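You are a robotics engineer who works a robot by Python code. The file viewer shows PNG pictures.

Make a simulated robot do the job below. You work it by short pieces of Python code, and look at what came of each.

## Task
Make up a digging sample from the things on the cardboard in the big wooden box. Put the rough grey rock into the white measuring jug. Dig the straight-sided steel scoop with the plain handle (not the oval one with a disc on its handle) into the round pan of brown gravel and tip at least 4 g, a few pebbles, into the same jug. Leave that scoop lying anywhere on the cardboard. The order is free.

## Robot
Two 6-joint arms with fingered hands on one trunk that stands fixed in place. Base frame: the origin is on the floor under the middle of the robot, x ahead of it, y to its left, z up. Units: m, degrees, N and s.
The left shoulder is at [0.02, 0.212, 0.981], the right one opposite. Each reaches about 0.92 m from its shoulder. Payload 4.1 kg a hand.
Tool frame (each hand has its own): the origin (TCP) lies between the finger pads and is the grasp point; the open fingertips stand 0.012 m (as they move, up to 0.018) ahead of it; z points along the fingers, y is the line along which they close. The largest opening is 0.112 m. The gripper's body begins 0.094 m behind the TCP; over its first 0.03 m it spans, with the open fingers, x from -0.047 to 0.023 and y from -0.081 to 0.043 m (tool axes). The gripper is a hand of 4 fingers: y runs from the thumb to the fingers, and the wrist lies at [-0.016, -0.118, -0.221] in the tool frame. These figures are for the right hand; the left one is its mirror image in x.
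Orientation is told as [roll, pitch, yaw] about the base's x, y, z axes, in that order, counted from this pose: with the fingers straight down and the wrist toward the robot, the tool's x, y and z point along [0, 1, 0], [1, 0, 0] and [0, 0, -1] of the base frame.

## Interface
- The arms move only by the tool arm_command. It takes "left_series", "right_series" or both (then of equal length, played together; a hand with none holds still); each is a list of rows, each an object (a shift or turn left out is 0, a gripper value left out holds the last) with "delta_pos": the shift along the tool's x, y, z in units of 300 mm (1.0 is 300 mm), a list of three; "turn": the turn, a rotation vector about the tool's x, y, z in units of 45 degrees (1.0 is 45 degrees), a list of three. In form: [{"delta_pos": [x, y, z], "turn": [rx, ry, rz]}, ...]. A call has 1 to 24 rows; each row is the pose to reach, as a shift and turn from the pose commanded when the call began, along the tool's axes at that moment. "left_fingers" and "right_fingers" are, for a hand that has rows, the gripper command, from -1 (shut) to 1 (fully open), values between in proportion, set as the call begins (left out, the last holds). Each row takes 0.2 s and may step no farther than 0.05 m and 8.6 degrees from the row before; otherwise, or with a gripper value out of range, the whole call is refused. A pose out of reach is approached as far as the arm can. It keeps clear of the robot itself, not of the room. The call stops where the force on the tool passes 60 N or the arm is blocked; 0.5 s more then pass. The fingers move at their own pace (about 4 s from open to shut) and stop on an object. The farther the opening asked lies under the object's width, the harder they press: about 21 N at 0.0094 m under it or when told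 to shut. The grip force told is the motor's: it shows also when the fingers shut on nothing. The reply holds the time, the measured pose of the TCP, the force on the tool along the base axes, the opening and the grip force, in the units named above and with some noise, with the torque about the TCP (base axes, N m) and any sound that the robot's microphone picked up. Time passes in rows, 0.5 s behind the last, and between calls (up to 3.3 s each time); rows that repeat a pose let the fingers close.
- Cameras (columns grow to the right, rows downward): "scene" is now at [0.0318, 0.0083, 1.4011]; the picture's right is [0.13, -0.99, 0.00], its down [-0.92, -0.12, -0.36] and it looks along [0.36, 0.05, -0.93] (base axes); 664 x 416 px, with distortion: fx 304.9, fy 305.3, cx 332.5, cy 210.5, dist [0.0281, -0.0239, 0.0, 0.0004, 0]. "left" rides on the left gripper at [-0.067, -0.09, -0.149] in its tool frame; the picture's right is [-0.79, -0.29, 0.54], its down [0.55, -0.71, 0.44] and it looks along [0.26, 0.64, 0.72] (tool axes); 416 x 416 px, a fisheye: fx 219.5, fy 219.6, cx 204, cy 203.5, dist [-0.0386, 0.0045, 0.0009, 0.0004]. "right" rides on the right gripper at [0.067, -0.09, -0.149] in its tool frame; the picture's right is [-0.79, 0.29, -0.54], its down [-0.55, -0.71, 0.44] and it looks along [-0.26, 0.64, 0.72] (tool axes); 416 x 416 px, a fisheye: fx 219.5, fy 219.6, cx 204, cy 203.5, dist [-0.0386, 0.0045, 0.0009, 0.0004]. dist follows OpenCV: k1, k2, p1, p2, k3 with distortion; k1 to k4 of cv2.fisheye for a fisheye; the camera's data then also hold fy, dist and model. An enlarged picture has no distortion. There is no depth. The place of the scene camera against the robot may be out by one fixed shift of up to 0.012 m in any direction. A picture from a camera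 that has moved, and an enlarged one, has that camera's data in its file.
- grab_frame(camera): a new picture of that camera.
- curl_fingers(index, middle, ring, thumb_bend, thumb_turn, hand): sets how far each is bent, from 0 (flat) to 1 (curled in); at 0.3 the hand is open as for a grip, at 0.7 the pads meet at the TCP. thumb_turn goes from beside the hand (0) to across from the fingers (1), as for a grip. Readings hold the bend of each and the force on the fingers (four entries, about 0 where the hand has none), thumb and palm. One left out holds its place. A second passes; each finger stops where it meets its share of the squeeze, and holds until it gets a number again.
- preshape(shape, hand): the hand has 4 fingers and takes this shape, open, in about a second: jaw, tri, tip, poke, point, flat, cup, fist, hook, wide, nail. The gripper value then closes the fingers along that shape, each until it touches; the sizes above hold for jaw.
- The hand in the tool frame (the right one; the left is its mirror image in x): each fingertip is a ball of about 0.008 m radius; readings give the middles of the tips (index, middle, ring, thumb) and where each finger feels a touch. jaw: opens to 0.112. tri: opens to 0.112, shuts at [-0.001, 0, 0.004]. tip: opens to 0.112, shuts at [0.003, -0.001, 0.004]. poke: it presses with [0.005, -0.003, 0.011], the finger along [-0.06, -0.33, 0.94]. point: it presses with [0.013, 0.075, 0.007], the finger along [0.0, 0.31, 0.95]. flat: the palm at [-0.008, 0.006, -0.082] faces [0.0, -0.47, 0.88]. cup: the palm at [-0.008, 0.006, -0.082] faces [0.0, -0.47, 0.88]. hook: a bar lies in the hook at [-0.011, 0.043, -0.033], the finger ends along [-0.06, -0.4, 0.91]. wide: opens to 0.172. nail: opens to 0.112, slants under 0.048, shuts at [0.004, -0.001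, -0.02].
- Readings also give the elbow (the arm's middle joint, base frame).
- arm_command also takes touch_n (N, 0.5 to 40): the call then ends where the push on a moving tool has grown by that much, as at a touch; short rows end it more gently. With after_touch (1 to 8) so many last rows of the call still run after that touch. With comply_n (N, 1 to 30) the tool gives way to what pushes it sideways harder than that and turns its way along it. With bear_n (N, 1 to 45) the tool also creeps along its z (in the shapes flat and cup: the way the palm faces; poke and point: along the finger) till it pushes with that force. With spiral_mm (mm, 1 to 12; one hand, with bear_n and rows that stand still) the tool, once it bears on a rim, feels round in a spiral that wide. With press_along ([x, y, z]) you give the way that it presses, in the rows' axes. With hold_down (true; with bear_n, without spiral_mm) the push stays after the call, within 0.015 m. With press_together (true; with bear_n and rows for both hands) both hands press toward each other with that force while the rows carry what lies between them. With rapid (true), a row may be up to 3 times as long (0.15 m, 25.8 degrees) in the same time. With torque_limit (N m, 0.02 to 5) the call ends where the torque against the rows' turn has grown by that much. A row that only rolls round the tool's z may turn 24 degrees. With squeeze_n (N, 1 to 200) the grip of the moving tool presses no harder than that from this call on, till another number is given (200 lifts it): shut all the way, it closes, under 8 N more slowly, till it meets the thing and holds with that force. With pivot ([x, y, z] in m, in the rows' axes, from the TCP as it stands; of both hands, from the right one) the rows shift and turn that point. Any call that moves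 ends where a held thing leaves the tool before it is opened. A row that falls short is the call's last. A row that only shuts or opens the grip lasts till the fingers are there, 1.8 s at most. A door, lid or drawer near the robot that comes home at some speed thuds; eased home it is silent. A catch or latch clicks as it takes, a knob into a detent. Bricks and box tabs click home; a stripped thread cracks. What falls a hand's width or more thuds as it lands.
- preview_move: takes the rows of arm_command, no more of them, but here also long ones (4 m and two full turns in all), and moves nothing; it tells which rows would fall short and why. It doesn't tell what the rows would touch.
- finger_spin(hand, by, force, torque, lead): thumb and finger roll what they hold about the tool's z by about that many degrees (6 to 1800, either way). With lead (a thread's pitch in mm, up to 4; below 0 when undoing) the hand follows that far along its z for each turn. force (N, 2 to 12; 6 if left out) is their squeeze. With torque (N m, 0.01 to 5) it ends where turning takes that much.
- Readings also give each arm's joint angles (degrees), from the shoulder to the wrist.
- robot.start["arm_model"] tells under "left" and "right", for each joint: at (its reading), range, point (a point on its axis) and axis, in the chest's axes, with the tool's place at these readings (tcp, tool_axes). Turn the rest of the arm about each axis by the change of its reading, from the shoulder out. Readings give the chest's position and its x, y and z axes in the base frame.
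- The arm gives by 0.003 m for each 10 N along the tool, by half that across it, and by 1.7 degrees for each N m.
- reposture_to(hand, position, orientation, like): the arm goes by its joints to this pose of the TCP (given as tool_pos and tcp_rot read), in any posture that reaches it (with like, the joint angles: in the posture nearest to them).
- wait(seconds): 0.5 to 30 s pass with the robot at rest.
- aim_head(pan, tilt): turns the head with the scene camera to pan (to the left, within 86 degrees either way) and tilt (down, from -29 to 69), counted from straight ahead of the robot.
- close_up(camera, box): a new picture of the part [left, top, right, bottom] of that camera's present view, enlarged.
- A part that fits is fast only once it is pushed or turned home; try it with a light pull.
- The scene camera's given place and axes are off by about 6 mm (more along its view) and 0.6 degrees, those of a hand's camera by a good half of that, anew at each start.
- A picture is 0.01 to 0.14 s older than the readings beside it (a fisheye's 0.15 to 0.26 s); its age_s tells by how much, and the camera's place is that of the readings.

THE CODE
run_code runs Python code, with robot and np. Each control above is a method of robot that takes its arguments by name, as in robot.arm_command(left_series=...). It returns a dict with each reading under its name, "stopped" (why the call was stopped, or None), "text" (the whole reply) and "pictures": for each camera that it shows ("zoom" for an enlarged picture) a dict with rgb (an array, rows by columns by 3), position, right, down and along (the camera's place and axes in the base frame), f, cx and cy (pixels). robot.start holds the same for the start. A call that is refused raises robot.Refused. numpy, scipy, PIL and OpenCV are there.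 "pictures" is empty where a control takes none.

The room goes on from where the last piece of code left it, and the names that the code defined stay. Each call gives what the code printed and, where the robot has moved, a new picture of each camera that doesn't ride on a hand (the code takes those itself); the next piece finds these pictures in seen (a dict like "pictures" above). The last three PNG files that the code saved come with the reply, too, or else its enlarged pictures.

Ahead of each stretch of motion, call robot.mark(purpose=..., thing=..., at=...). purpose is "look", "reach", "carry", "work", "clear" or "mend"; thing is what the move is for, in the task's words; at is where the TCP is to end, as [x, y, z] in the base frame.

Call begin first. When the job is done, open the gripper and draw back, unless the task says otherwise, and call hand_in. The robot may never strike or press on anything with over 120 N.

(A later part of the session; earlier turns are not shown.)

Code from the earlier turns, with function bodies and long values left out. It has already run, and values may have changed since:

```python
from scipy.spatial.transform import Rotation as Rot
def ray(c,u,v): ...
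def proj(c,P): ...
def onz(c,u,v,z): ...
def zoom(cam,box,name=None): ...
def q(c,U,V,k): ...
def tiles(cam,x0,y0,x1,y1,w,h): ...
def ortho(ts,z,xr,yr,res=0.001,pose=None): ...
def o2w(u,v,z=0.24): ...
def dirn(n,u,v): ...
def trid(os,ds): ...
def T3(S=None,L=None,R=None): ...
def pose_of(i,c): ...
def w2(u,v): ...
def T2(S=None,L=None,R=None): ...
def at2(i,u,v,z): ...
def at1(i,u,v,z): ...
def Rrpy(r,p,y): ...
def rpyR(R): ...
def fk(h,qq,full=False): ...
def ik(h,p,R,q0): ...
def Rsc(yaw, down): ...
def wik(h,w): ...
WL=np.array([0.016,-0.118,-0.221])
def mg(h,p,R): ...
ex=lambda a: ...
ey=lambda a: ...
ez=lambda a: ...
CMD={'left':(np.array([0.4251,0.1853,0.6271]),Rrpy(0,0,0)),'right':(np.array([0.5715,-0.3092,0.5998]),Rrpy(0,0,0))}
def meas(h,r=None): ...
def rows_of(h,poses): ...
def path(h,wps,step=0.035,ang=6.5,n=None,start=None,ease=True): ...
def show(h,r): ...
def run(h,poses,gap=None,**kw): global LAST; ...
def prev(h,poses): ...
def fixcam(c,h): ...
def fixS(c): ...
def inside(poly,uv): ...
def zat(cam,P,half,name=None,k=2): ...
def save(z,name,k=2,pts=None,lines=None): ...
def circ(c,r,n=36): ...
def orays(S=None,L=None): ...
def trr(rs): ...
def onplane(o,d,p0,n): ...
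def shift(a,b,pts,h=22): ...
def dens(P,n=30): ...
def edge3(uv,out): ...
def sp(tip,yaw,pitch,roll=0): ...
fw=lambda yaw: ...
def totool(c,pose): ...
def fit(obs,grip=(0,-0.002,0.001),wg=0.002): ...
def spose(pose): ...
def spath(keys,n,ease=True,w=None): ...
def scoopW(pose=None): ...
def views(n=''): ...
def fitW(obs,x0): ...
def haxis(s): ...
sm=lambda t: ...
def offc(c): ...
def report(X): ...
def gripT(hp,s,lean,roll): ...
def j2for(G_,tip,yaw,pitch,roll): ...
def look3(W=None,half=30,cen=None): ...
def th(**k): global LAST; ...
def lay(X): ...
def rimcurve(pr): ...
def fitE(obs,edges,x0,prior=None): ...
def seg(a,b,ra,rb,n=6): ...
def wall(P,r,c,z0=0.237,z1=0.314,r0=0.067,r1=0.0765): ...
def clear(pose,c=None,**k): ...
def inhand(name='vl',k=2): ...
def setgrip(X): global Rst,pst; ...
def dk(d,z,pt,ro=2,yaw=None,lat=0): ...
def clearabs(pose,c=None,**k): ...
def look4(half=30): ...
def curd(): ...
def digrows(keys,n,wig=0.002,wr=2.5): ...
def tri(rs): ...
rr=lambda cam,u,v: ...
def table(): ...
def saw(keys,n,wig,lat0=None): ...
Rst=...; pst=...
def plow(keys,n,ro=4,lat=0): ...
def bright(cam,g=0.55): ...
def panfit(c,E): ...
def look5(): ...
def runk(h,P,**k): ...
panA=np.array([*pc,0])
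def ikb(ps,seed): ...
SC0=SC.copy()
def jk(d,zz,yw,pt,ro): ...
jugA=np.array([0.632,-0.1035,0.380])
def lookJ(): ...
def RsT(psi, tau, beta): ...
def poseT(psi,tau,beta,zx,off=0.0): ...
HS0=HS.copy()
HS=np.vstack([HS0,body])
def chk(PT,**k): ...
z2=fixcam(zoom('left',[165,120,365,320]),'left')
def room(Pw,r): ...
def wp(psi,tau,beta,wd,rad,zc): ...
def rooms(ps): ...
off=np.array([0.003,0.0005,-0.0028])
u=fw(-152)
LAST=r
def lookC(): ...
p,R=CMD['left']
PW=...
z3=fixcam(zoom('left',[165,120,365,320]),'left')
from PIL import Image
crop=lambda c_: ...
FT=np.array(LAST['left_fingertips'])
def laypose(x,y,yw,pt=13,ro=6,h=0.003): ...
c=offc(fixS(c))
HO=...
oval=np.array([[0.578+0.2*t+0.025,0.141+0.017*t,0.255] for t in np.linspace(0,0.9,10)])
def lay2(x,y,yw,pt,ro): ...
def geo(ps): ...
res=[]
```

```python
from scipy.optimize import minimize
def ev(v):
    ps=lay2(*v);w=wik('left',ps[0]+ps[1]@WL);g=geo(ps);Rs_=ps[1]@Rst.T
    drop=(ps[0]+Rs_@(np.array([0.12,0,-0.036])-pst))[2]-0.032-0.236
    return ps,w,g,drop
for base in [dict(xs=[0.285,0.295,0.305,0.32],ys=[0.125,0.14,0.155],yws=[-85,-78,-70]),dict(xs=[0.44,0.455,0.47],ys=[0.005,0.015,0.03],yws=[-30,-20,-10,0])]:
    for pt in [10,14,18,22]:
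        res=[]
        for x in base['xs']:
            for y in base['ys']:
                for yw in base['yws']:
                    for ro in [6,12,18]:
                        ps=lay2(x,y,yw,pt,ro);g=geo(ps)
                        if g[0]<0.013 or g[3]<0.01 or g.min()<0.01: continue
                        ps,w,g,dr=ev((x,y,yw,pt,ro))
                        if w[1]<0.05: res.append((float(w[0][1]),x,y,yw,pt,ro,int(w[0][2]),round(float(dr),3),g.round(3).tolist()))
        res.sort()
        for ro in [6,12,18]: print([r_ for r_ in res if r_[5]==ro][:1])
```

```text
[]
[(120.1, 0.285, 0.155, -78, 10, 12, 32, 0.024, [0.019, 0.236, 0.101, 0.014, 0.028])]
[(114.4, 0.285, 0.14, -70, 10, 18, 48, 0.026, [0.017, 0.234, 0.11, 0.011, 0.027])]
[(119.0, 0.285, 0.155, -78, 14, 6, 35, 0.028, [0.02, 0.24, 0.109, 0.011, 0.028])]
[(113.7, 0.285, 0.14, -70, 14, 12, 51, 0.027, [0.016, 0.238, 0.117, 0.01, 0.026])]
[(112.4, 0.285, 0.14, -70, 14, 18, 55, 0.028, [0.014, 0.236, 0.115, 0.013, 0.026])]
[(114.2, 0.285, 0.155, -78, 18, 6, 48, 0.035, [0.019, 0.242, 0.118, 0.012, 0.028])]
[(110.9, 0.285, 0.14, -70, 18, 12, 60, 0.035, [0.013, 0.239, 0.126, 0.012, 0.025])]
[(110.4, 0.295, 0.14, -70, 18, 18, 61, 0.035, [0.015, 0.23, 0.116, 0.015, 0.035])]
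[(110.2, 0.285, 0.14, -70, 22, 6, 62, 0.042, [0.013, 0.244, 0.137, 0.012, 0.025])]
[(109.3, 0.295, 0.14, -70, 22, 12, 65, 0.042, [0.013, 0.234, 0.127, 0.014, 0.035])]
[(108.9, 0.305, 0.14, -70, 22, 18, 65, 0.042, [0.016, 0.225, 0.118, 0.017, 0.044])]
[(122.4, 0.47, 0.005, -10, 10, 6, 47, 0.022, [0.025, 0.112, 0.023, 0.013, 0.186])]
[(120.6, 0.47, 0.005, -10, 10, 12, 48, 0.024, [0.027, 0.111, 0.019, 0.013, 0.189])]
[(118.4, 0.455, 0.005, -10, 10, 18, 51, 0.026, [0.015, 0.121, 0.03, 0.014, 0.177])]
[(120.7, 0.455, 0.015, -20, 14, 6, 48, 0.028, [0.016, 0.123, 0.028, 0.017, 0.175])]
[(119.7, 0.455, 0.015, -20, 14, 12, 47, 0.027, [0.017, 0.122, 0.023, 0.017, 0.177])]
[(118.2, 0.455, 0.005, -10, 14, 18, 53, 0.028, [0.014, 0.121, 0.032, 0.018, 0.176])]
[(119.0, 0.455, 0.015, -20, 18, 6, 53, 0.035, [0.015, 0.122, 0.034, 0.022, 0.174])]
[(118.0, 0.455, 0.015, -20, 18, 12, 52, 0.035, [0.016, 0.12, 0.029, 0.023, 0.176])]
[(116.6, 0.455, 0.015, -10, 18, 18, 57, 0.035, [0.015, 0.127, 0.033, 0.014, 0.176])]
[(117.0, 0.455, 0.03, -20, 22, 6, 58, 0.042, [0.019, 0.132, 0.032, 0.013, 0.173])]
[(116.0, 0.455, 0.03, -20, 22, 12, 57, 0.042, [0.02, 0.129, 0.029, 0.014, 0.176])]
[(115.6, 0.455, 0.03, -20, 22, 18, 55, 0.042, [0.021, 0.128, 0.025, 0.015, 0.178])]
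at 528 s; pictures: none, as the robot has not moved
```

```python
for e in [(505,120),(462,300),(425,460),(400,570),(378,668),(600,715)]:
    o,d=rr(c,*e);print(e,(o+d*(0.236-o[2])/d[2]).round(3))
LY=lay2(0.29,0.142,-74,16,11);print(spose(LY),geo(LY),(FT@LY[1].T+LY[0]).round(3),'open thumb',LY[0]+LY[1]@[0,-0.058,0.003],LY[0]+LY[1]@[0,-0.066,-0.03])
print(ik('left',*LY,[10,110,0,60,-120,-25,20]))
W1=poseT(-100,72,6,0.435,0.012)
W2=sp([0.47,0.02,0.415],-84,42,2)
W3=sp([0.305,0.138,0.33],-75,22,8)
W4=(LY[0]+[0,0,0.025],LY[1])
PL=path('left',[W1,W2,W3,W4],n=24)
qq=LAST['left_joint angles'];last=CMD['left']
for p_ in PL:
    qq,e=ik('left',*p_,qq);print(spose(p_)[0].round(3),np.round(spose(p_)[1:]),qq,e,geo(p_)[:3].round(3),round(np.linalg.norm(p_[0]-last[0]),3),round(np.degrees(Rot.from_matrix(p_[1]@last[1].T).magnitude()),1));last=p_
print(prev('left',PL)[:100])
```

```text
(505, 120) [0.851 0.198 0.236]
(462, 300) [0.638 0.207 0.236]
(425, 460) [0.468 0.214 0.236]
(400, 570) [0.359 0.217 0.236]
(378, 668) [0.268 0.22  0.236]
(600, 715) [0.253 0.021 0.236]
(array([0.29  , 0.142 , 0.2322]), np.float64(-74.0), np.float64(16.00000000000001), np.float64(11.000000000000009)) [0.0124 0.231  0.1102 0.0202 0.0318] [[0.369 0.12  0.259]
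 [0.384 0.141 0.257]
 [0.403 0.148 0.254]
 [0.354 0.186 0.262]] open thumb [0.3477 0.2198 0.262 ] [0.3516 0.2282 0.2946]
(array([  39.2,  111.8,    0. ,   62.7, -136.5,  -20. ,   29. ]), 0.0)
[ 0.665 -0.106  0.421] [114.  53. 128.] [  -5.3  108.1    0.    67.6  -53.8  -46.9 -119.2] 0.0 [0.183 0.032 0.21 ] 0.002 0.7
[ 0.668 -0.105  0.421] [115.  55. 127.] [  -5.6  107.5    0.    67.   -54.3  -45.7 -115.9] 0.0 [0.191 0.034 0.214] 0.006 2.2
[ 0.672 -0.105  0.422] [118.  59. 125.] [  -6.   106.7    0.    66.2  -55.2  -43.7 -110.4] 0.0 [0.202 0.036 0.219] 0.009 3.7
[ 0.675 -0.104  0.422] [123.  63. 122.] [  -6.5  105.6    0.    65.2  -56.6  -41.1 -102.9] 0.0 [0.212 0.038 0.227] 0.01 5.2
[ 0.676 -0.104  0.423] [132.  69. 115.] [ -7.1 104.5   0.   64.  -58.7 -38.  -93.2] 0.0 [0.222 0.039 0.237] 0.01 6.7
[ 0.672 -0.103  0.423] [148.  74. 101.] [ -7.6 103.4   0.   62.8 -61.5 -34.8 -81.9] 0.0 [0.232 0.041 0.249] 0.008 7.8
[ 0.666 -0.102  0.423] [177.  77.  76.] [ -7.9 102.5   0.   61.7 -65.  -31.9 -70.3] 0.0 [0.241 0.041 0.26 ] 0.005 7.8
[ 0.656 -0.102  0.423] [-150.   77.   45.] [ -7.8 101.9   0.   60.5 -69.8 -29.3 -57.8] 0.0 [0.25  0.041 0.26 ] 0.003 7.8
[ 0.646 -0.102  0.424] [-125.   73.   23.] [ -7.4 101.6   0.   58.8 -76.7 -27.3 -43.6] 0.0 [0.258 0.042 0.259] 0.002 7.8
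[ 0.631 -0.097  0.426] [-110.   67.   11.] [ -6.6 100.7   0.   59.  -82.5 -26.  -31.2] 0.0 [0.255 0.044 0.255] 0.009 7.9
[ 0.598 -0.076  0.425] [-100.   61.    5.] [ -5.4  96.6   0.   67.7 -77.1 -25.6 -30.8] 0.0 [0.221 0.043 0.237] 0.034 8.5
[ 0.555 -0.044  0.423] [-92.  54.   2.] [ -3.2  92.2   0.   78.4 -69.1 -26.1 -34.2] 0.0 [0.178 0.052 0.218] 0.05 8.4
[ 0.51 -0.01  0.42] [-87.  48.   2.] [ -0.   88.8   0.   87.4 -63.6 -26.7 -36.7] 0.0 [0.138 0.091 0.204] 0.054 7.8
[0.471 0.019 0.415] [-84.  42.   2.] [  3.3  86.8   0.   93.5 -61.2 -26.8 -37.2] 0.0 [0.111 0.107 0.195] 0.048 6.5
[0.436 0.045 0.408] [-82.  38.   3.] [  6.9  85.8   0.   97.7 -60.2 -26.5 -37.6] 0.0 [0.094 0.119 0.193] 0.044 5.4
[0.399 0.073 0.397] [-80.  34.   4.] [ 11.4  85.7   0.  101.2 -59.3 -26.2 -39.2] 0.0 [0.08  0.143 0.199] 0.048 4.9
[0.363 0.1   0.381] [-78.  30.   5.] [ 16.5  86.4   0.  103.1 -59.6 -25.3 -40.4] 0.0 [0.065 0.174 0.192] 0.048 4.4
[0.333 0.122 0.362] [-76.  27.   6.] [ 21.3  88.2   0.  102.7 -61.5 -23.6 -40. ] 0.0 [0.052 0.201 0.186] 0.044 4.1
[0.311 0.135 0.34 ] [-75.  23.   7.] [ 25.2  91.    0.   99.9 -65.7 -21.1 -36.4] 0.0 [0.041 0.218 0.18 ] 0.036 3.8
[0.3   0.139 0.318] [-75.  21.   9.] [ 27.7  94.5   0.   95.  -73.  -18.5 -28.9] 0.0 [0.03  0.225 0.167] 0.028 3.2
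[0.294 0.141 0.293] [-74.  19.  10.] [ 30.5  98.6   0.   88.8 -84.2 -16.4 -18.3] 0.0 [0.015 0.229 0.147] 0.028 2.4
[0.291 0.142 0.274] [-74.  17.  10.] [ 33.3 102.3   0.   82.4 -98.8 -15.4  -4.9] 0.0 [0.014 0.231 0.133] 0.022 1.6
[0.29  0.142 0.261] [-74.  16.  11.] [  35.5  105.     0.    77.  -112.6  -15.6    7.7] 0.0 [0.013 0.231 0.124] 0.013 1.0
[0.29  0.142 0.257] [-74.  16.  11.] [  36.3  106.1    0.    74.7 -118.1  -16.    12.8] 0.0 [0.013 0.231 0.122] 0.004 0.3
every row is in reach
left fingertips at the last pose, as now bent (base frame): [[0.368, 0.119, 0.
at 531 s; pictures: scene
```

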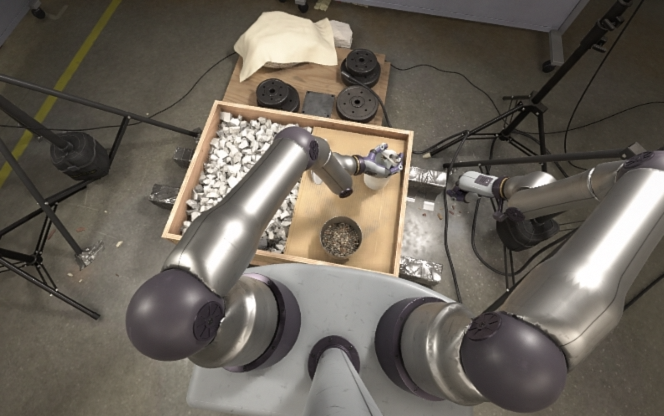

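```python
LY=lay2(0.29,0.147,-77,15,10);print(spose(LY),geo(LY),(FT@LY[1].T+LY[0]).round(3),ik('left',*LY,[10,110,0,60,-120,-25,20]))
W1=poseT(-102,80,9,0.432,0.012);W2=sp([0.47,0.02,0.405],-86,45,2);W3=sp([0.315,0.135,0.335],-78,23,8);W4=(LY[0]+[0,0,0.05],LY[1])
def steps(P_):
    A=[CMD['left']]+P_;return max(np.linalg.norm(a[0]-b_[0]) for a,b_ in zip(A,A[1:]))/0.05,max(np.degrees(Rot.from_matrix(a[1]@b_[1].T).magnitude()) for a,b_ in zip(A,A[1:]))/8.6
PL=min([path('left',[W1,W2,W3,W4],step=s_,n=24) for s_ in (0.028,0.03,0.032,0.035,0.038,0.042)],key=lambda P_:max(steps(P_)));print(steps(PL))
G=np.array([geo(p_)[:3] for p_ in PL]).min(0);pv=prev('left',PL);print(G,pv[:30])
qq=LAST['left_joint angles'];Q=[]
for p_ in PL: qq,e=ik('left',*p_,qq);Q.append(qq)
print(np.array(Q).max(0),abs(np.diff(Q,axis=0)).max(0))
if pv.startswith('every') and G.min()>0.011 and max(steps(PL))<0.99:
    robot.mark(purpose='carry',thing='scoop to the cardboard',at=LY[0].tolist())
    r=runk('left',PL)
    c=offc(zat('scene',np.r_[jugA[:2],0.265],11));save(bright(c,.6),'vj',2,None)
    c=offc(zat('scene',np.array([0.38,0.13,0.27]),48));save(c,'vs',2,scoopW(LY))
    z=fixcam(zoom('left',[120,110,380,370]),'left');save(z,'vl',2,scoopW(LY))
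```

```text
(array([0.29  , 0.147 , 0.2322]), np.float64(-77.0), np.float64(14.999999999999996), np.float64(9.999999999999995)) [0.0133 0.2307 0.1047 0.0198 0.0329] [[0.368 0.121 0.258]
 [0.385 0.141 0.256]
 [0.403 0.147 0.253]
 [0.357 0.188 0.261]] (array([  40.1,  114.4,    0. ,   52.9, -151.9,  -27.8,   41.7]), 0.0)
(np.float64(0.9126100321483006), np.float64(0.8764349869888386))
[0.0149 0.0323 0.1301] every row is in reach
left fin
[ 36.7 108.1   0.  101.2 -53.7 -15.8  24.3] [ 4.8  3.5  0.   6.7 20.9  2.8 19. ]
t 539.9 stopped None
   left_tool_pos [0.3662, 0.1661, 0.314]
   left_tcp_rot [-12.7, 1.5, -75.9]
   left_force [-0.1, -0.6, -0.9]
   left_wrist_torque [0.01, -0.01, 0.04]
   left_finger_gap 0.0532
   left_gripper_force 14.3
   left_shape fingers
   left_bend [0.44, 0.56, 0.56, 0.55, 0.99]
   left_finger forces [8.5, 0.9, 5.1, 0.0, 14.0, 0.0]
   left_fingertips [[-0.0097, 0.0438, 0.0044], [0.0116, 0.0281, 0.0026], [0.0314, 0.0273, 0.0016], [-0.004, -0.0242, 0.0021]]
   left_touch [[-0.0119, 0.0431, -0.0228], [0.0075, 0.0359, -0.0204], [0.032, 0.0396, -0.0482], [-0.005, -0.031, -0.0303]]
   left_joint angles [36.7, 103.0, 0.0, 75.4, -135.7, -18.5, 28.0]
   left joints allow a turn about the tool's z of [0.0, 0.0]
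  | left joints allow a turn about the tool's z of: [0.0, 0.0]
at 542 s; pictures: scene, vj.png, vs.png, vl.png
```

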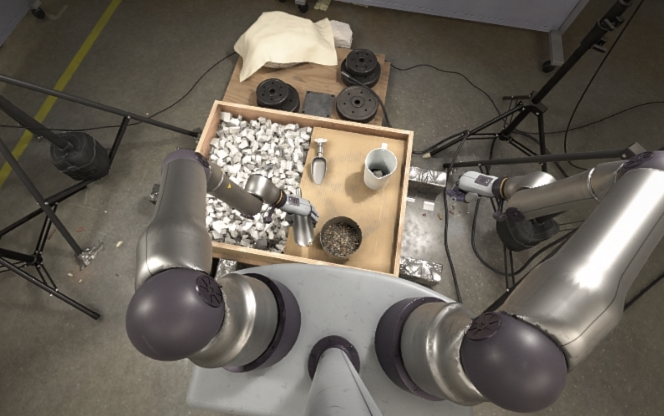

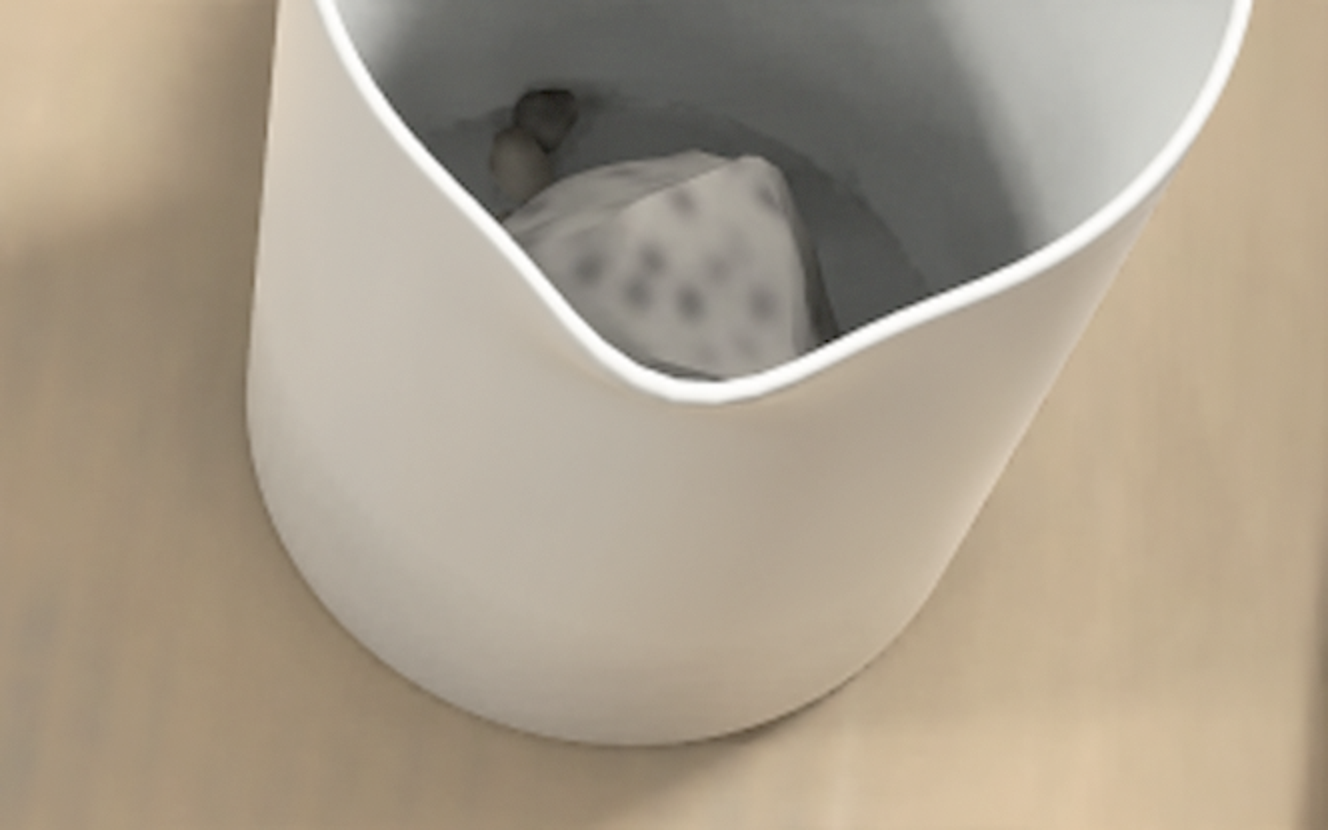

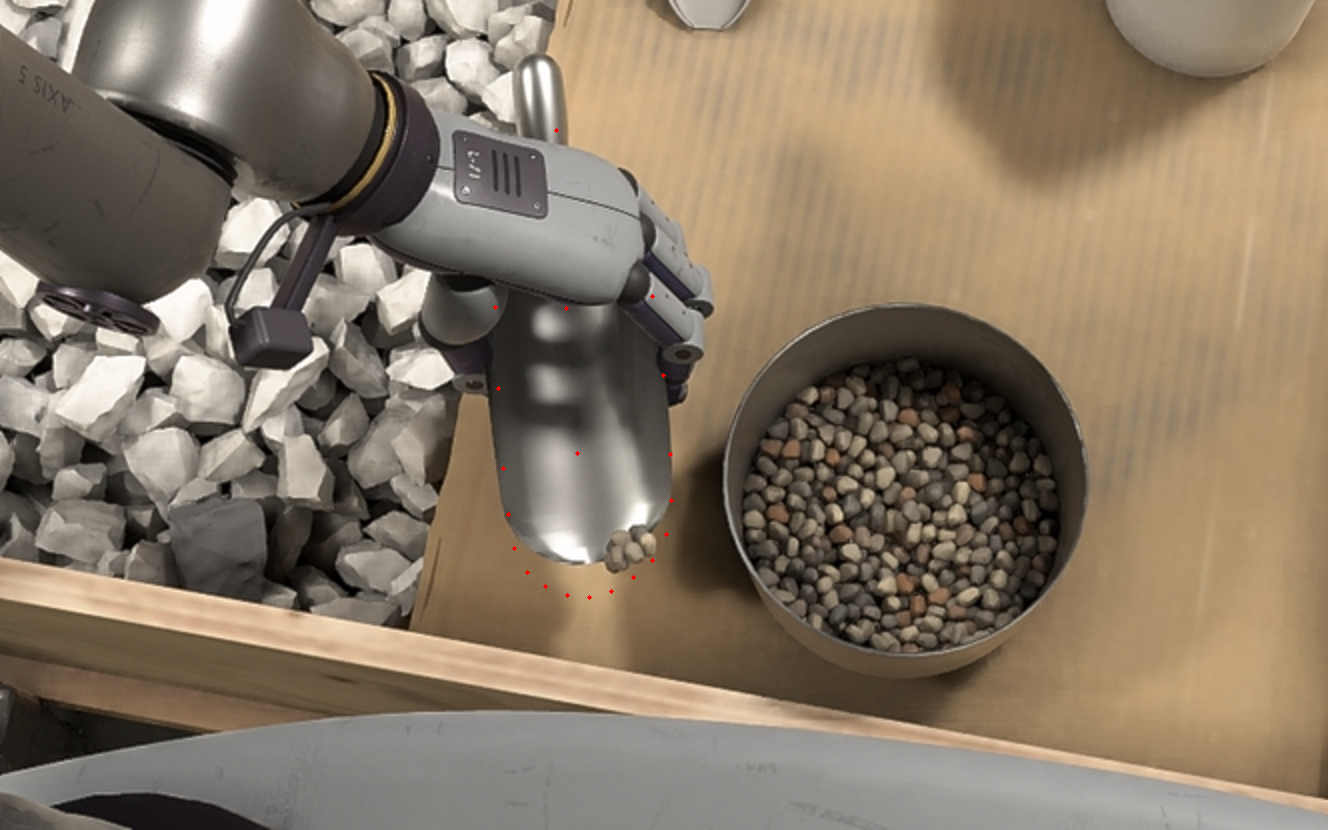

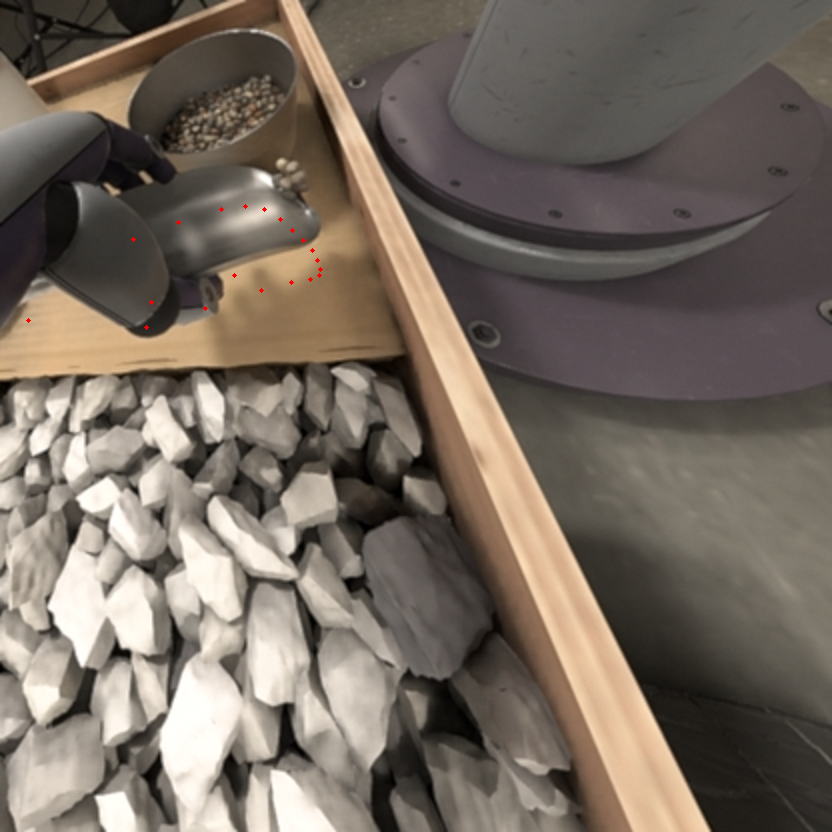

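```python
c=offc(zat('scene',np.array([0.66,-0.05,0.24]),42));save(c,'vs',2,None)
b=offc(zat('right',np.array([0.6,-0.1,0.25]),70));save(b,'vr',2,None)
c2=offc(zat('scene',np.array([0.40,-0.04,0.24]),45));save(c2,'vj',2,None)
# could the right camera see the jug's floor with a short move?
camT=np.array([0.067,-0.09,-0.149]);pr,Rr=CMD['right'];print(pr,pr+Rr@camT,LAST['right_joint angles'])
```

```text
[ 0.47 -0.35  0.48] [ 0.3635 -0.3853  0.629 ] [40.0, 71.9, 0.0, 98.1, -92.6, -21.6, -4.0]
at 546 s; pictures: vs.png, vr.png, vj.png
```

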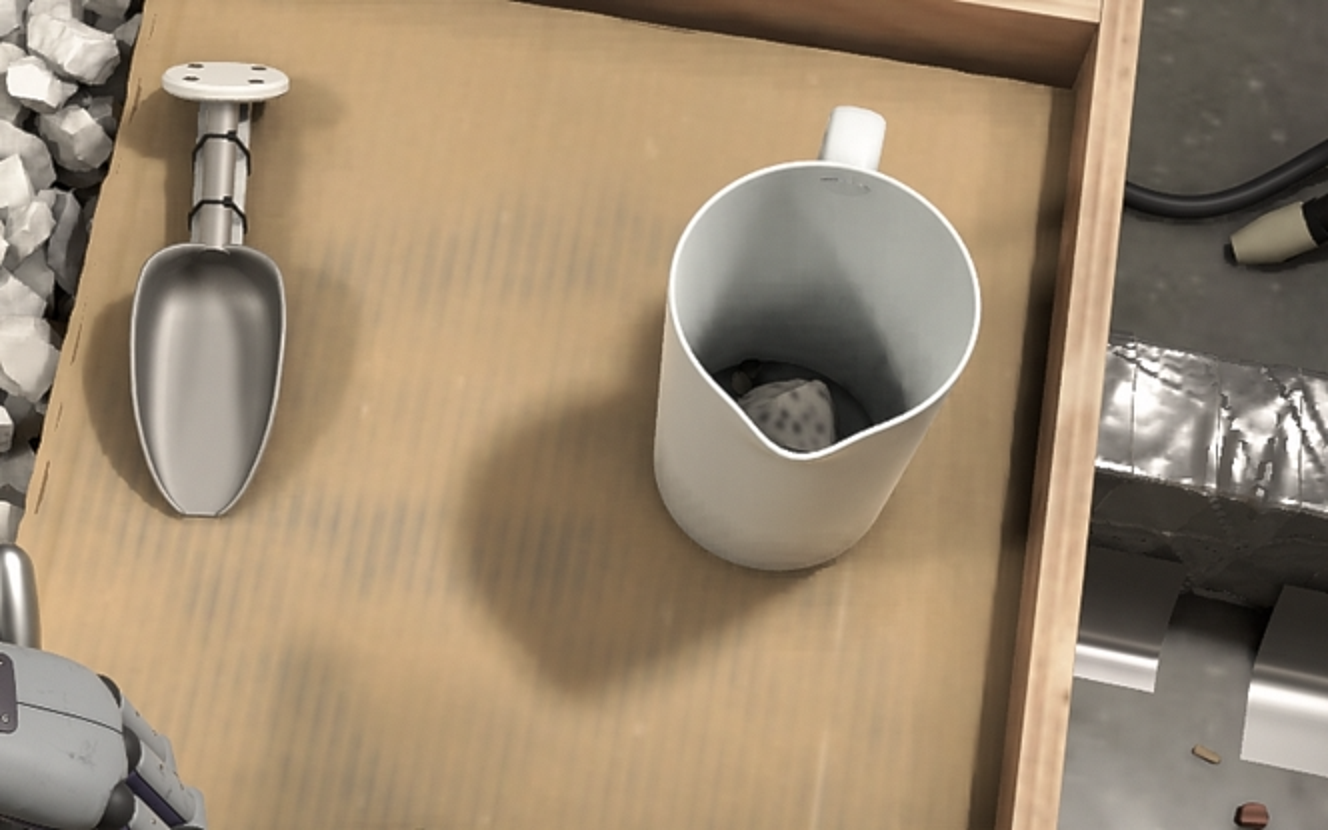

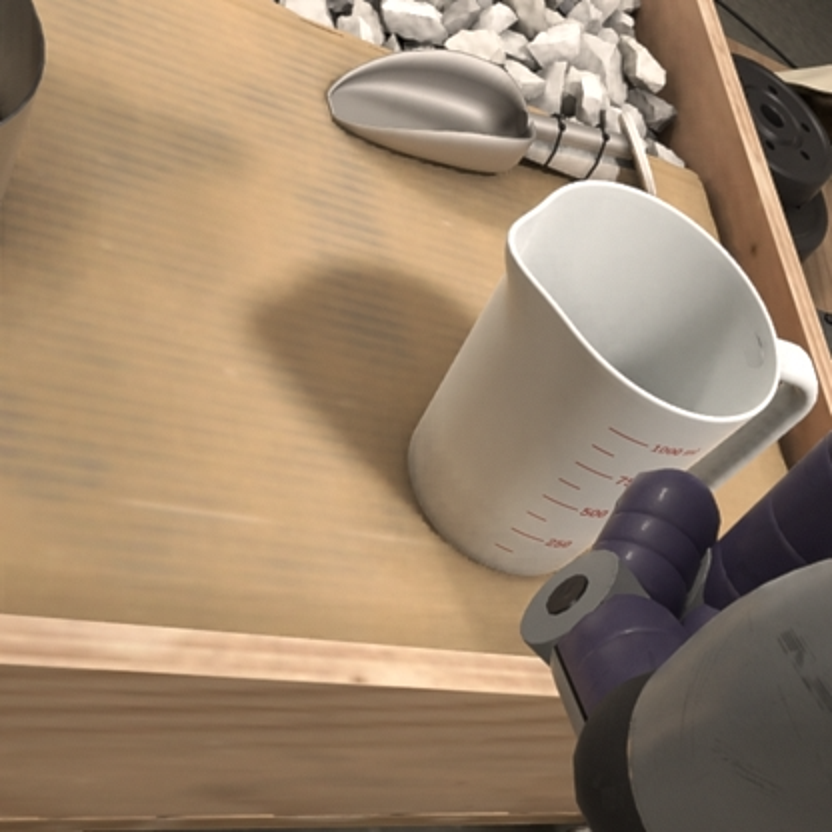

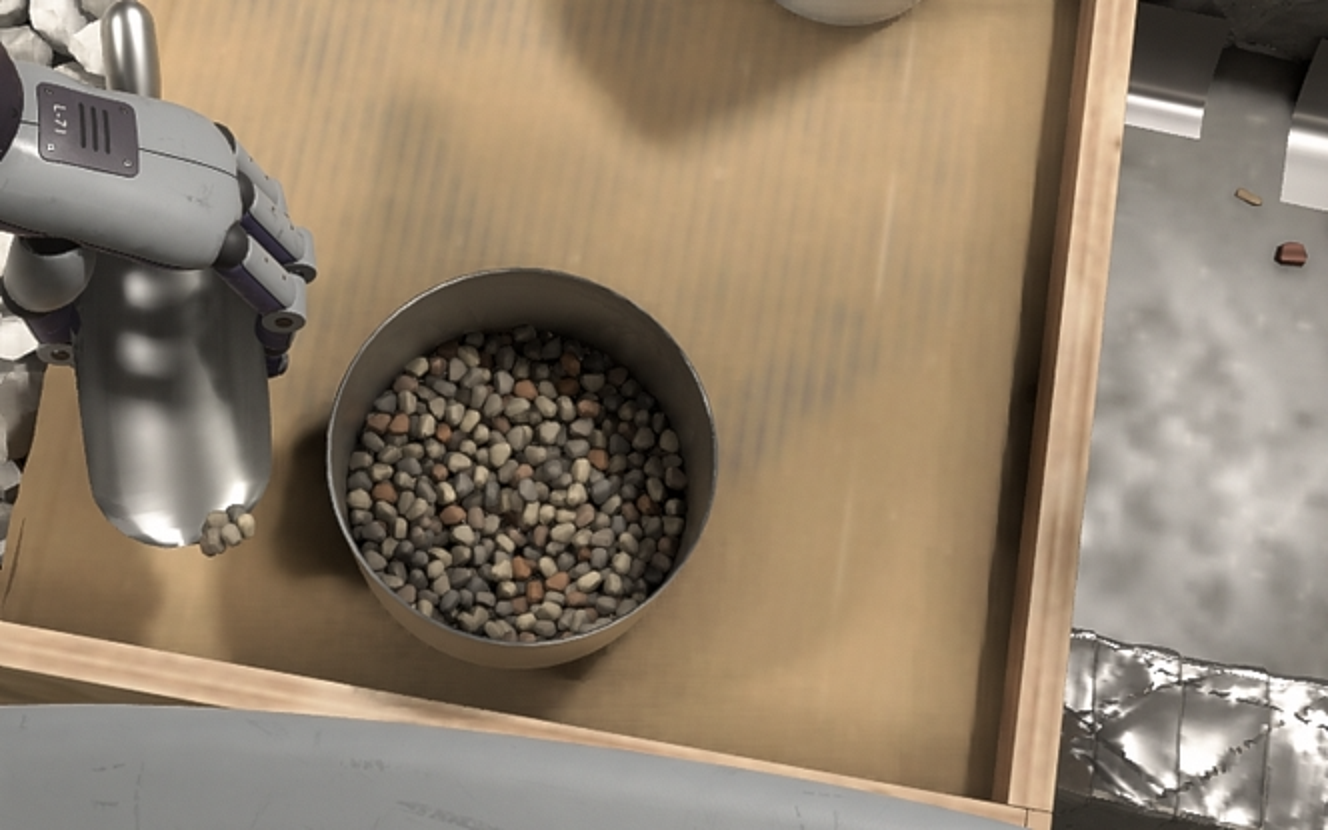

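```python
tgt=(np.array([0.675,-0.205,0.52]),Rrpy(0,0,0));print(tgt[0]+tgt[1]@camT)
PR_=path('right',[tgt],n=11)
qq=LAST['right_joint angles'];Q=[]
for p_ in PR_: qq,e=ik('right',*p_,qq);Q.append(np.r_[qq,e])
print(np.array(Q));pv=prev('right',PR_);print(pv[:60])
if pv.startswith('every') and abs(np.array(Q)[:,5]).min()>10:
    robot.mark(purpose='look',thing='pebbles in the white measuring jug',at=tgt[0].tolist())
    r=runk('right',PR_,gap=0.112)
    print(r['left_finger forces'],r['left_finger_gap'])
    b=zat('right',np.r_[jugA[:2],0.25],33);save(bright(b,.6),'vr',2,None)
```

```text
[ 0.585 -0.138  0.669]
[[  38.8   72.1    0.    97.9  -89.7  -21.4   -4.7    0. ]
 [  35.6   72.2    0.    98.2  -78.7  -21.2   -9.     0. ]
 [  30.8   72.7    0.    97.6  -63.4  -21.1  -14.     0. ]
 [  26.    73.6    0.    95.8  -49.2  -20.9  -17.6    0. ]
 [  21.3   74.7    0.    92.8  -35.8  -20.2  -20.5    0. ]
 [  16.9   76.     0.    88.5  -22.2  -18.5  -24.1    0. ]
 [  12.8   77.7    0.    82.3   -6.2  -15.6  -30.5    0. ]
 [   9.6   79.8    0.    72.3   19.9  -10.3  -48.4    0. ]
 [  12.7   81.9    0.    58.5   91.6   -4.8 -118.     0. ]
 [  11.4   83.4    0.    54.9   99.4   -7.9 -121.9    0. ]
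 [  10.9   84.     0.    53.6  101.5   -9.1 -122.6    0. ]]
every row is in reach
right fingertips at the last pose, as
at 550 s; pictures: scene
```

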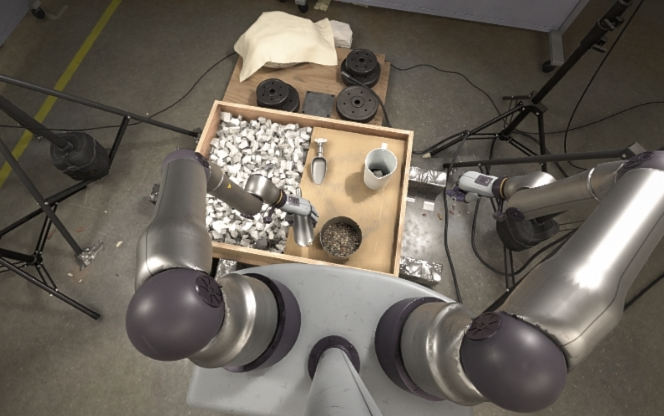

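```python
best=[]
for yw in [0,15,30]:
    for pt in [-20,15,25]:
        Rg=Rrpy(0,pt,yw);tg=(np.array([0.59,-0.13,0.67])-Rg@camT,Rg)
        P_=path('right',[tg],n=11);qq=LAST['right_joint angles'];Q=[np.r_[qq,0]]
        for p_ in P_: qq,e=ik('right',*p_,qq);Q.append(np.r_[qq,e])
        Q=np.array(Q);d=Rg.T@(np.r_[jugA[:2],0.25]-[0.59,-0.13,0.67]);ang=np.degrees(np.arccos(d@[-0.26,0.64,0.72]/np.linalg.norm(d)))
        print(yw,pt,tg[0].round(3),abs(Q[:,5]).min(),Q[:,7].max(),abs(np.diff(Q[:,:7],axis=0)).sum().round(),ang.round())
        if abs(Q[:,5]).min()>17 and Q[:,7].max()<0.05 and ang<55: best.append((abs(np.diff(Q[:,:7],axis=0)).sum(),tg,P_))
_,tgt,PR_=min(best,key=lambda x:x[0]);pv=prev('right',PR_);print(tgt[0],pv[:30])
if pv.startswith('every') and tgt[0][2]>0.47:
    robot.mark(purpose='look',thing='pebbles in the white measuring jug',at=tgt[0].tolist())
    r=runk('right',PR_,gap=0.112)
    print(r['left_finger forces'],r['left_finger_gap'])
    b=zat('right',np.r_[jugA[:2],0.25],33);save(bright(b,.6),'vr',2,None)
```

```text
0 -20 [ 0.726 -0.197  0.561] 21.6 0.0 231.0 59.0
0 15 [ 0.638 -0.197  0.503] 1.8 1.097 555.0 28.0
0 25 [ 0.609 -0.197  0.497] 1.4 0.616 664.0 22.0
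15 -20 [ 0.738 -0.16   0.561] 21.6 0.0 192.0 57.0
15 15 [ 0.654 -0.182  0.503] 2.2 0.815 488.0 27.0
15 25 [ 0.625 -0.19   0.497] 1.4 0.415 358.0 20.0
30 -20 [ 0.741 -0.12   0.561] 21.6 0.0 157.0 56.0
30 15 [ 0.665 -0.164  0.503] 0.3 0.326 418.0 25.0
30 25 [ 0.64  -0.179  0.497] 1.8 0.517 370.0 19.0
Traceback (most recent call last):
  File "code139", line 10, in <module>
    _,tgt,PR_=min(best,key=lambda x:x[0]);pv=prev('right',PR_);print(tgt[0],pv[:30])
              ~~~^^^^^^^^^^^^^^^^^^^^^^^^
ValueError: min() iterable argument is empty
at 550 s; pictures: none, as the robot has not moved
```

```python
best=[];cp=np.array([0.578,-0.125,0.665])
for yw in [15,25,35]:
    for pt in [-8,-12,-16]:
        Rg=Rrpy(0,pt,yw);tg=(cp-Rg@camT,Rg)
        P_=path('right',[tg],n=12);qq=LAST['right_joint angles'];Q=[np.r_[qq,0]]
        for p_ in P_: qq,e=ik('right',*p_,qq);Q.append(np.r_[qq,e])
        Q=np.array(Q);d=np.array([[-0.79,0.29,-0.54],[-0.55,-0.71,0.44],[-0.26,0.64,0.72]])@Rg.T@(np.r_[jugA[:2],0.25]-cp);th=np.arctan2(np.hypot(*d[:2]),d[2]);uv=204+219.5*th*(1-0.0386*th**2)*d[:2]/np.hypot(*d[:2])
        print(yw,pt,tg[0].round(3),abs(Q[:,5]).min(),Q[:,7].max(),abs(np.diff(Q[:,:7],axis=0)).sum().round(),uv.round())
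        if abs(Q[:,5]).min()>15 and Q[:,7].max()<0.05 and uv.min()>35 and uv.max()<381: best.append((abs(np.diff(Q[:,:7],axis=0)).sum(),tg,P_))
_,tgt,PR_=min(best,key=lambda x:x[0]);pv=prev('right',PR_);print(tgt[0],pv[:30])
if pv.startswith('every') and tgt[0][2]>0.47:
    robot.mark(purpose='look',thing='pebbles in the white measuring jug',at=tgt[0].tolist())
    r=runk('right',PR_,gap=0.112)
    print(r['left_finger forces'],r['left_finger_gap'])
    b=zat('right',np.r_[jugA[:2],0.25],33);save(bright(b,.6),'vr',2,None)
```

```text
15 -8 [ 0.701 -0.161  0.53 ] 10.4 0.0 241.0 [ 73. 306.]
15 -12 [ 0.71  -0.159  0.538] 17.5 0.0 212.0 [ 67. 319.]
15 -16 [ 0.719 -0.157  0.547] 21.6 0.0 199.0 [ 61. 332.]
25 -8 [ 0.706 -0.139  0.53 ] 11.3 0.0 177.0 [ 78. 309.]
25 -12 [ 0.714 -0.135  0.538] 16.6 0.0 170.0 [ 71. 322.]
25 -16 [ 0.722 -0.132  0.547] 21.6 0.0 167.0 [ 65. 335.]
35 -8 [ 0.706 -0.117  0.53 ] 13.4 0.0 154.0 [ 82. 313.]
35 -12 [ 0.714 -0.112  0.538] 17.5 0.0 150.0 [ 76. 326.]
35 -16 [ 0.721 -0.107  0.547] 21.6 0.0 149.0 [ 70. 339.]
[ 0.7209 -0.1067  0.5466] every row is in reach
right fi
t 556.1 stopped None
   right_tool_pos [0.7201, -0.1102, 0.5463]
   right_tcp_rot [0.0, -16.1, 34.7]
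   right_force [0.0, -0.7, -0.1]
   right_wrist_torque [0.0, -0.01, 0.01]
   right_finger_gap 0.0001
   right_gripper_force 0.1
   right_shape fist
   right_bend [0.98, 1.0, 1.0, 0.9, 0.81]
   right_finger forces [0.0, 0.0, 0.1, 0.0, 0.0, 0.0]
   right_fingertips [[0.0052, -0.0203, -0.0474], [-0.0117, -0.0239, -0.0498], [-0.0268, -0.0282, -0.0569], [0.0255, 0.02, -0.0259]]
   right_joint angles [5.6, 87.4, 0.0, 66.4, -48.8, -22.3, 4.5]
   right joints allow a turn about the tool's z of [100.0, 0.0]
  | right joints allow a turn about the tool's z of: [100.0, 0.0]
[8.3, 0.8, 5.0, 0.0, 13.9, 0.0] 0.0532
at 556 s; pictures: scene, vr.png
```

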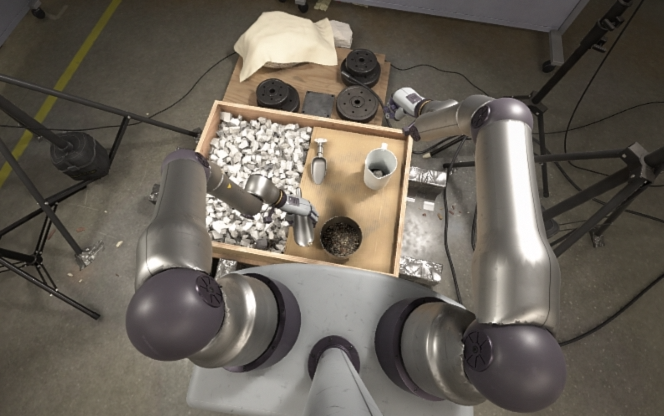

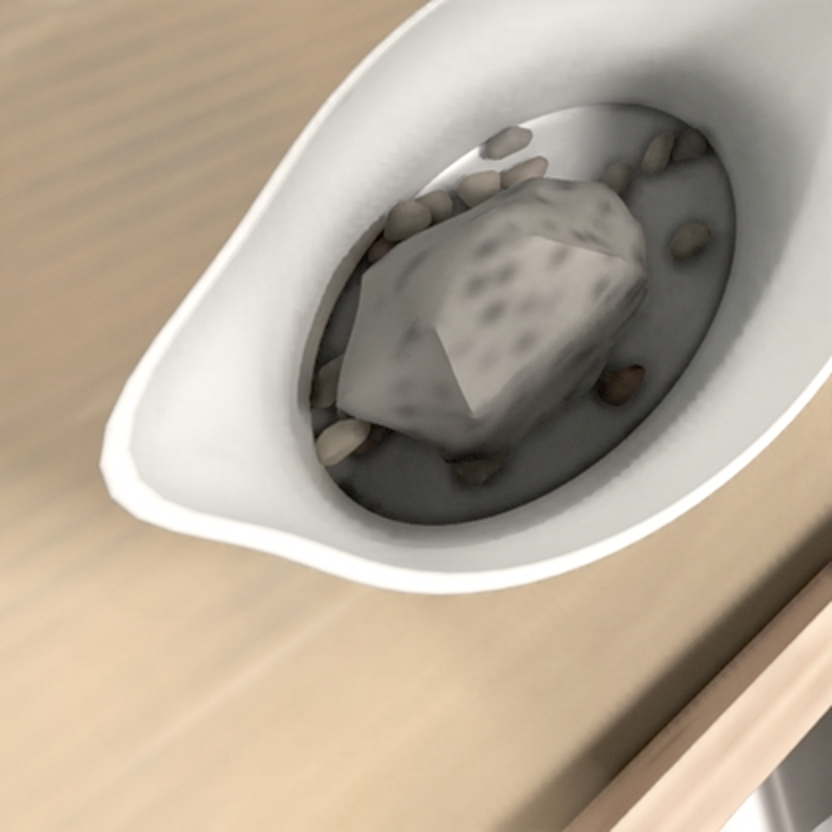

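```python
pm,Rm=meas('left');p,R=CMD['left'];print(pm-p)
zt=(FT@Rm.T+pm)[:,2].min()-0.009;dz=zt-0.2395;print(zt,dz)
PD=[(p-[0,0,dz*s],R) for s in np.linspace(0,1,11)[1:]]
print(ik('left',*PD[-1],LAST['left_joint angles']),geo((PD[-1][0]+pm-p,Rm)));pv=prev('left',PD);print(pv[:200])
if pv.startswith('every') and dz<0.065:
    robot.mark(purpose='carry',thing='scoop onto the cardboard',at=PD[-1][0].tolist())
    r=runk('left',PD,touch_n=3.5)
    pm,Rm=meas('left');print((np.array(r['left_fingertips'])@Rm.T+pm).round(4))
    c=offc(zat('scene',np.array([0.38,0.13,0.27]),40));save(c,'vs',2,None)
    z=fixcam(zoom('left',[120,110,380,370]),'left');save(z,'vl',2,scoopW())
```

```text
[-0.0013  0.0003  0.0023]
0.2955242436345488 0.05602424363454883
(array([  40.4,  116. ,    0. ,   49.4, -153.6,  -29.4,   43.3]), 0.0) [0.0132 0.2315 0.1032 0.0197 0.0312]
every row is in reach
left fingertips at the last pose, as now bent (base frame): [[0.367, 0.12, 0.255], [0.383, 0.141, 0.251], [0.402, 0.147, 0.248], [0.356, 0.188, 0.257]]
t 562.6 stopped None
   left_tool_pos [0.3654, 0.1655, 0.2593]
   left_tcp_rot [-12.8, 1.5, -75.9]
   left_force [0.6, -0.3, -0.7]
   left_wrist_torque [0.01, 0.03, 0.01]
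   left_finger_gap 0.0532
   left_gripper_force 13.2
   left_shape fingers
   left_bend [0.44, 0.56, 0.56, 0.55, 0.99]
   left_finger forces [8.6, 1.0, 4.4, 0.0, 13.6, 0.1]
   left_fingertips [[-0.0097, 0.0438, 0.0044], [0.0116, 0.0281, 0.0026], [0.0314, 0.0273, 0.0016], [-0.004, -0.0242, 0.0021]]
   left_touch [[-0.0118, 0.0431, -0.0233], [0.0082, 0.0357, -0.0199], [0.0317, 0.0393, -0.0467], [-0.0029, -0.0313, -0.0298]]
   left_joint angles [40.2, 115.3, 0.0, 50.6, -154.5, -29.1, 44.7]
   left joints allow a turn about the tool's z of [0.0, 0.0]
  | left joints allow a turn about the tool's z of: [0.0, 0.0]
[[0.3659 0.1205 0.256 ]
 [0.3826 0.141  0.2535]
 [0.4013 0.1466 0.2501]
 [0.3553 0.1879 0.2588]]
at 564 s; pictures: scene, vs.png, vl.png
```

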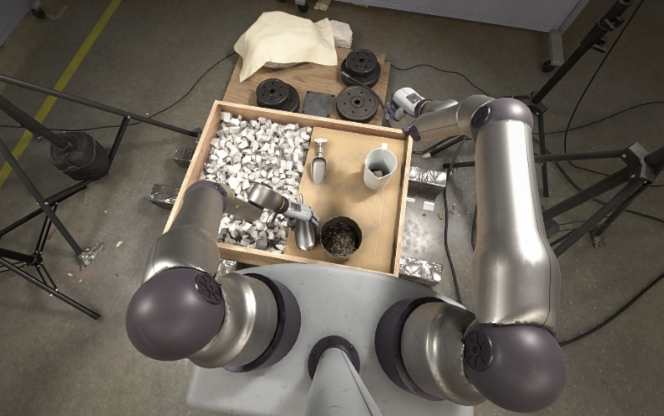

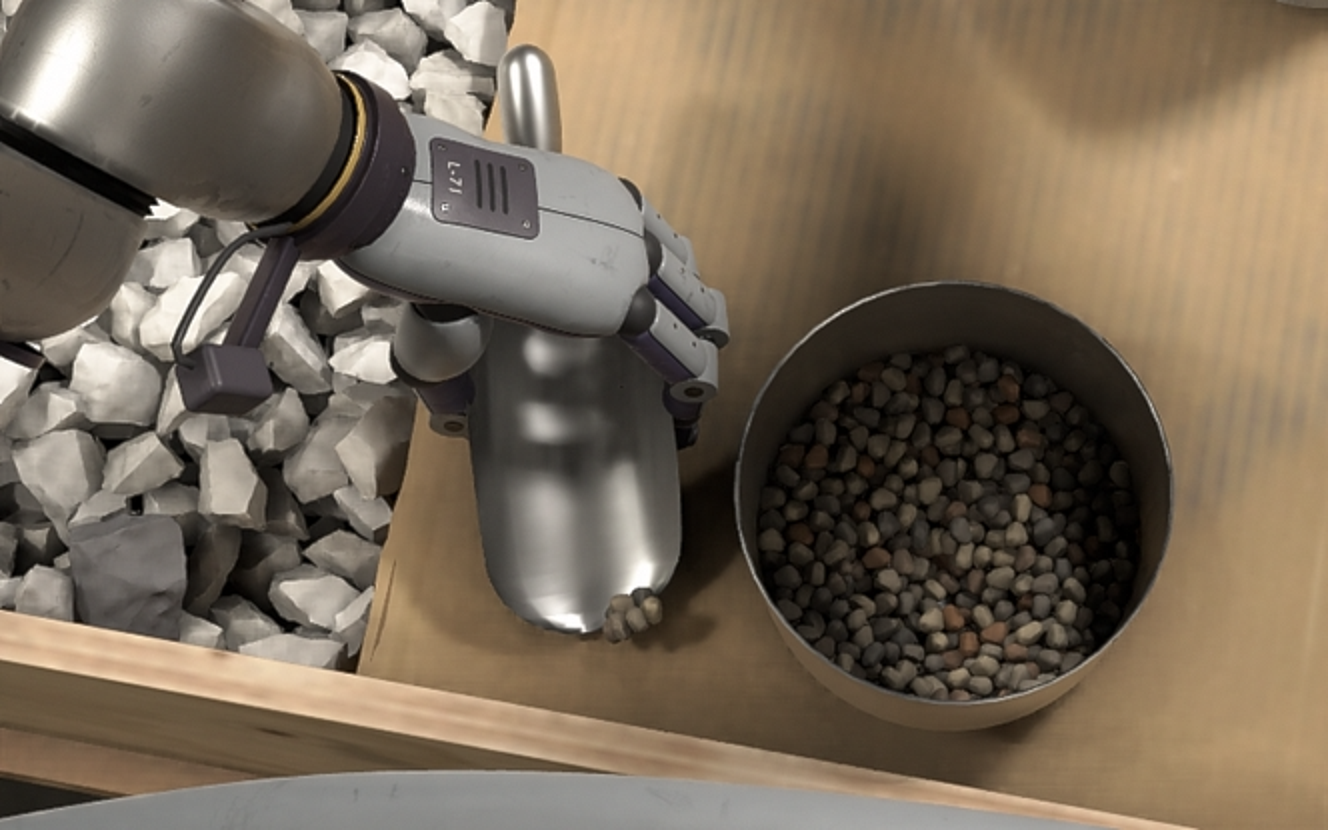

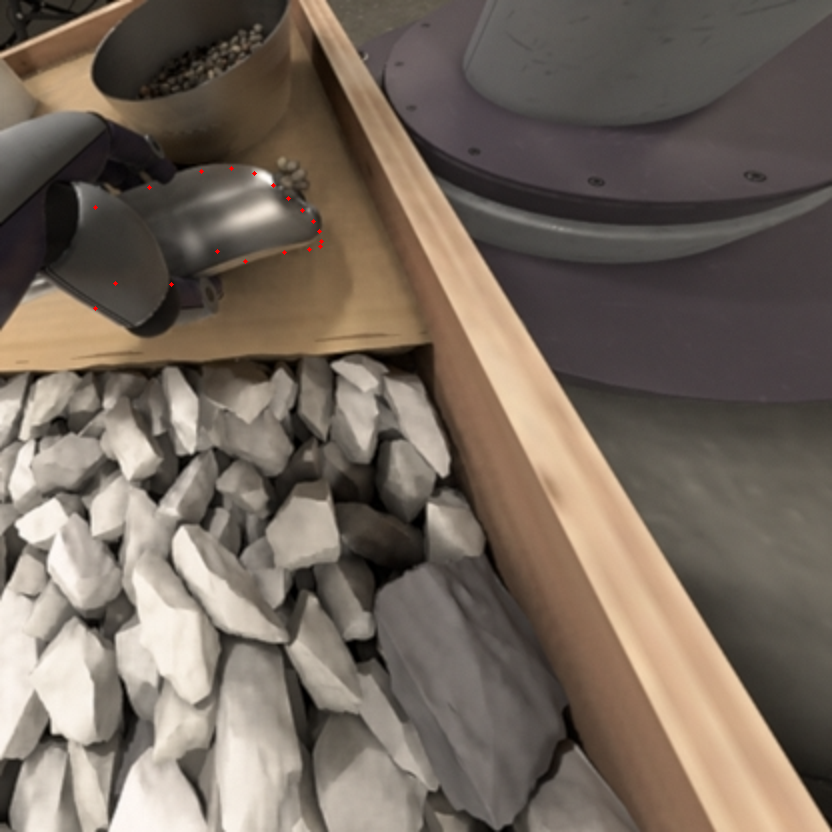

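```python
p,R=CMD['left']
PO=[(p-[0,0,h],R) for h in [0.002,0.003,0.003,0.003,0.003,0.003]]
print(prev('left',PO)[:30])
robot.mark(purpose='clear',thing='scoop',at=PO[-1][0].tolist())
r=runk('left',PO,gap=0.094)
c=offc(zat('scene',np.array([0.38,0.13,0.27]),40));save(c,'vs',2,None)
z=fixcam(zoom('left',[110,110,330,330]),'left');save(z,'vl',2,None)
```

```text
every row is in reach
left fin
t 568.8 stopped None
   left_tool_pos [0.3663, 0.1657, 0.2543]
   left_tcp_rot [-12.4, 1.4, -75.8]
   left_force [0.6, 0.1, 0.4]
   left_mean force [-0.31, 0.55, 1.76]
   left_wrist_torque [-0.05, -0.01, 0.04]
   left_finger_gap 0.0976
   left_gripper_force 0.0
   left_shape jaw
   left_bend [0.34, 0.36, 0.36, 0.36, 0.98]
   left_finger forces [0.0, 1.0, 0.1, 0.1, 0.0, 0.0]
   left_fingertips [[-0.0114, 0.0573, 0.0053], [0.0103, 0.0551, 0.0051], [0.0332, 0.0557, 0.0], [-0.0003, -0.0561, 0.0031]]
   left_touch [None, [0.0155, 0.0586, 0.0134], None, None]
   left_joint angles [40.4, 116.3, 0.0, 48.7, -155.0, -29.9, 45.1]
   left joints allow a turn about the tool's z of [0.0, 0.0]
  | left joints allow a turn about the tool's z of: [0.0, 0.0]
at 570 s; pictures: scene, vs.png, vl.png
```

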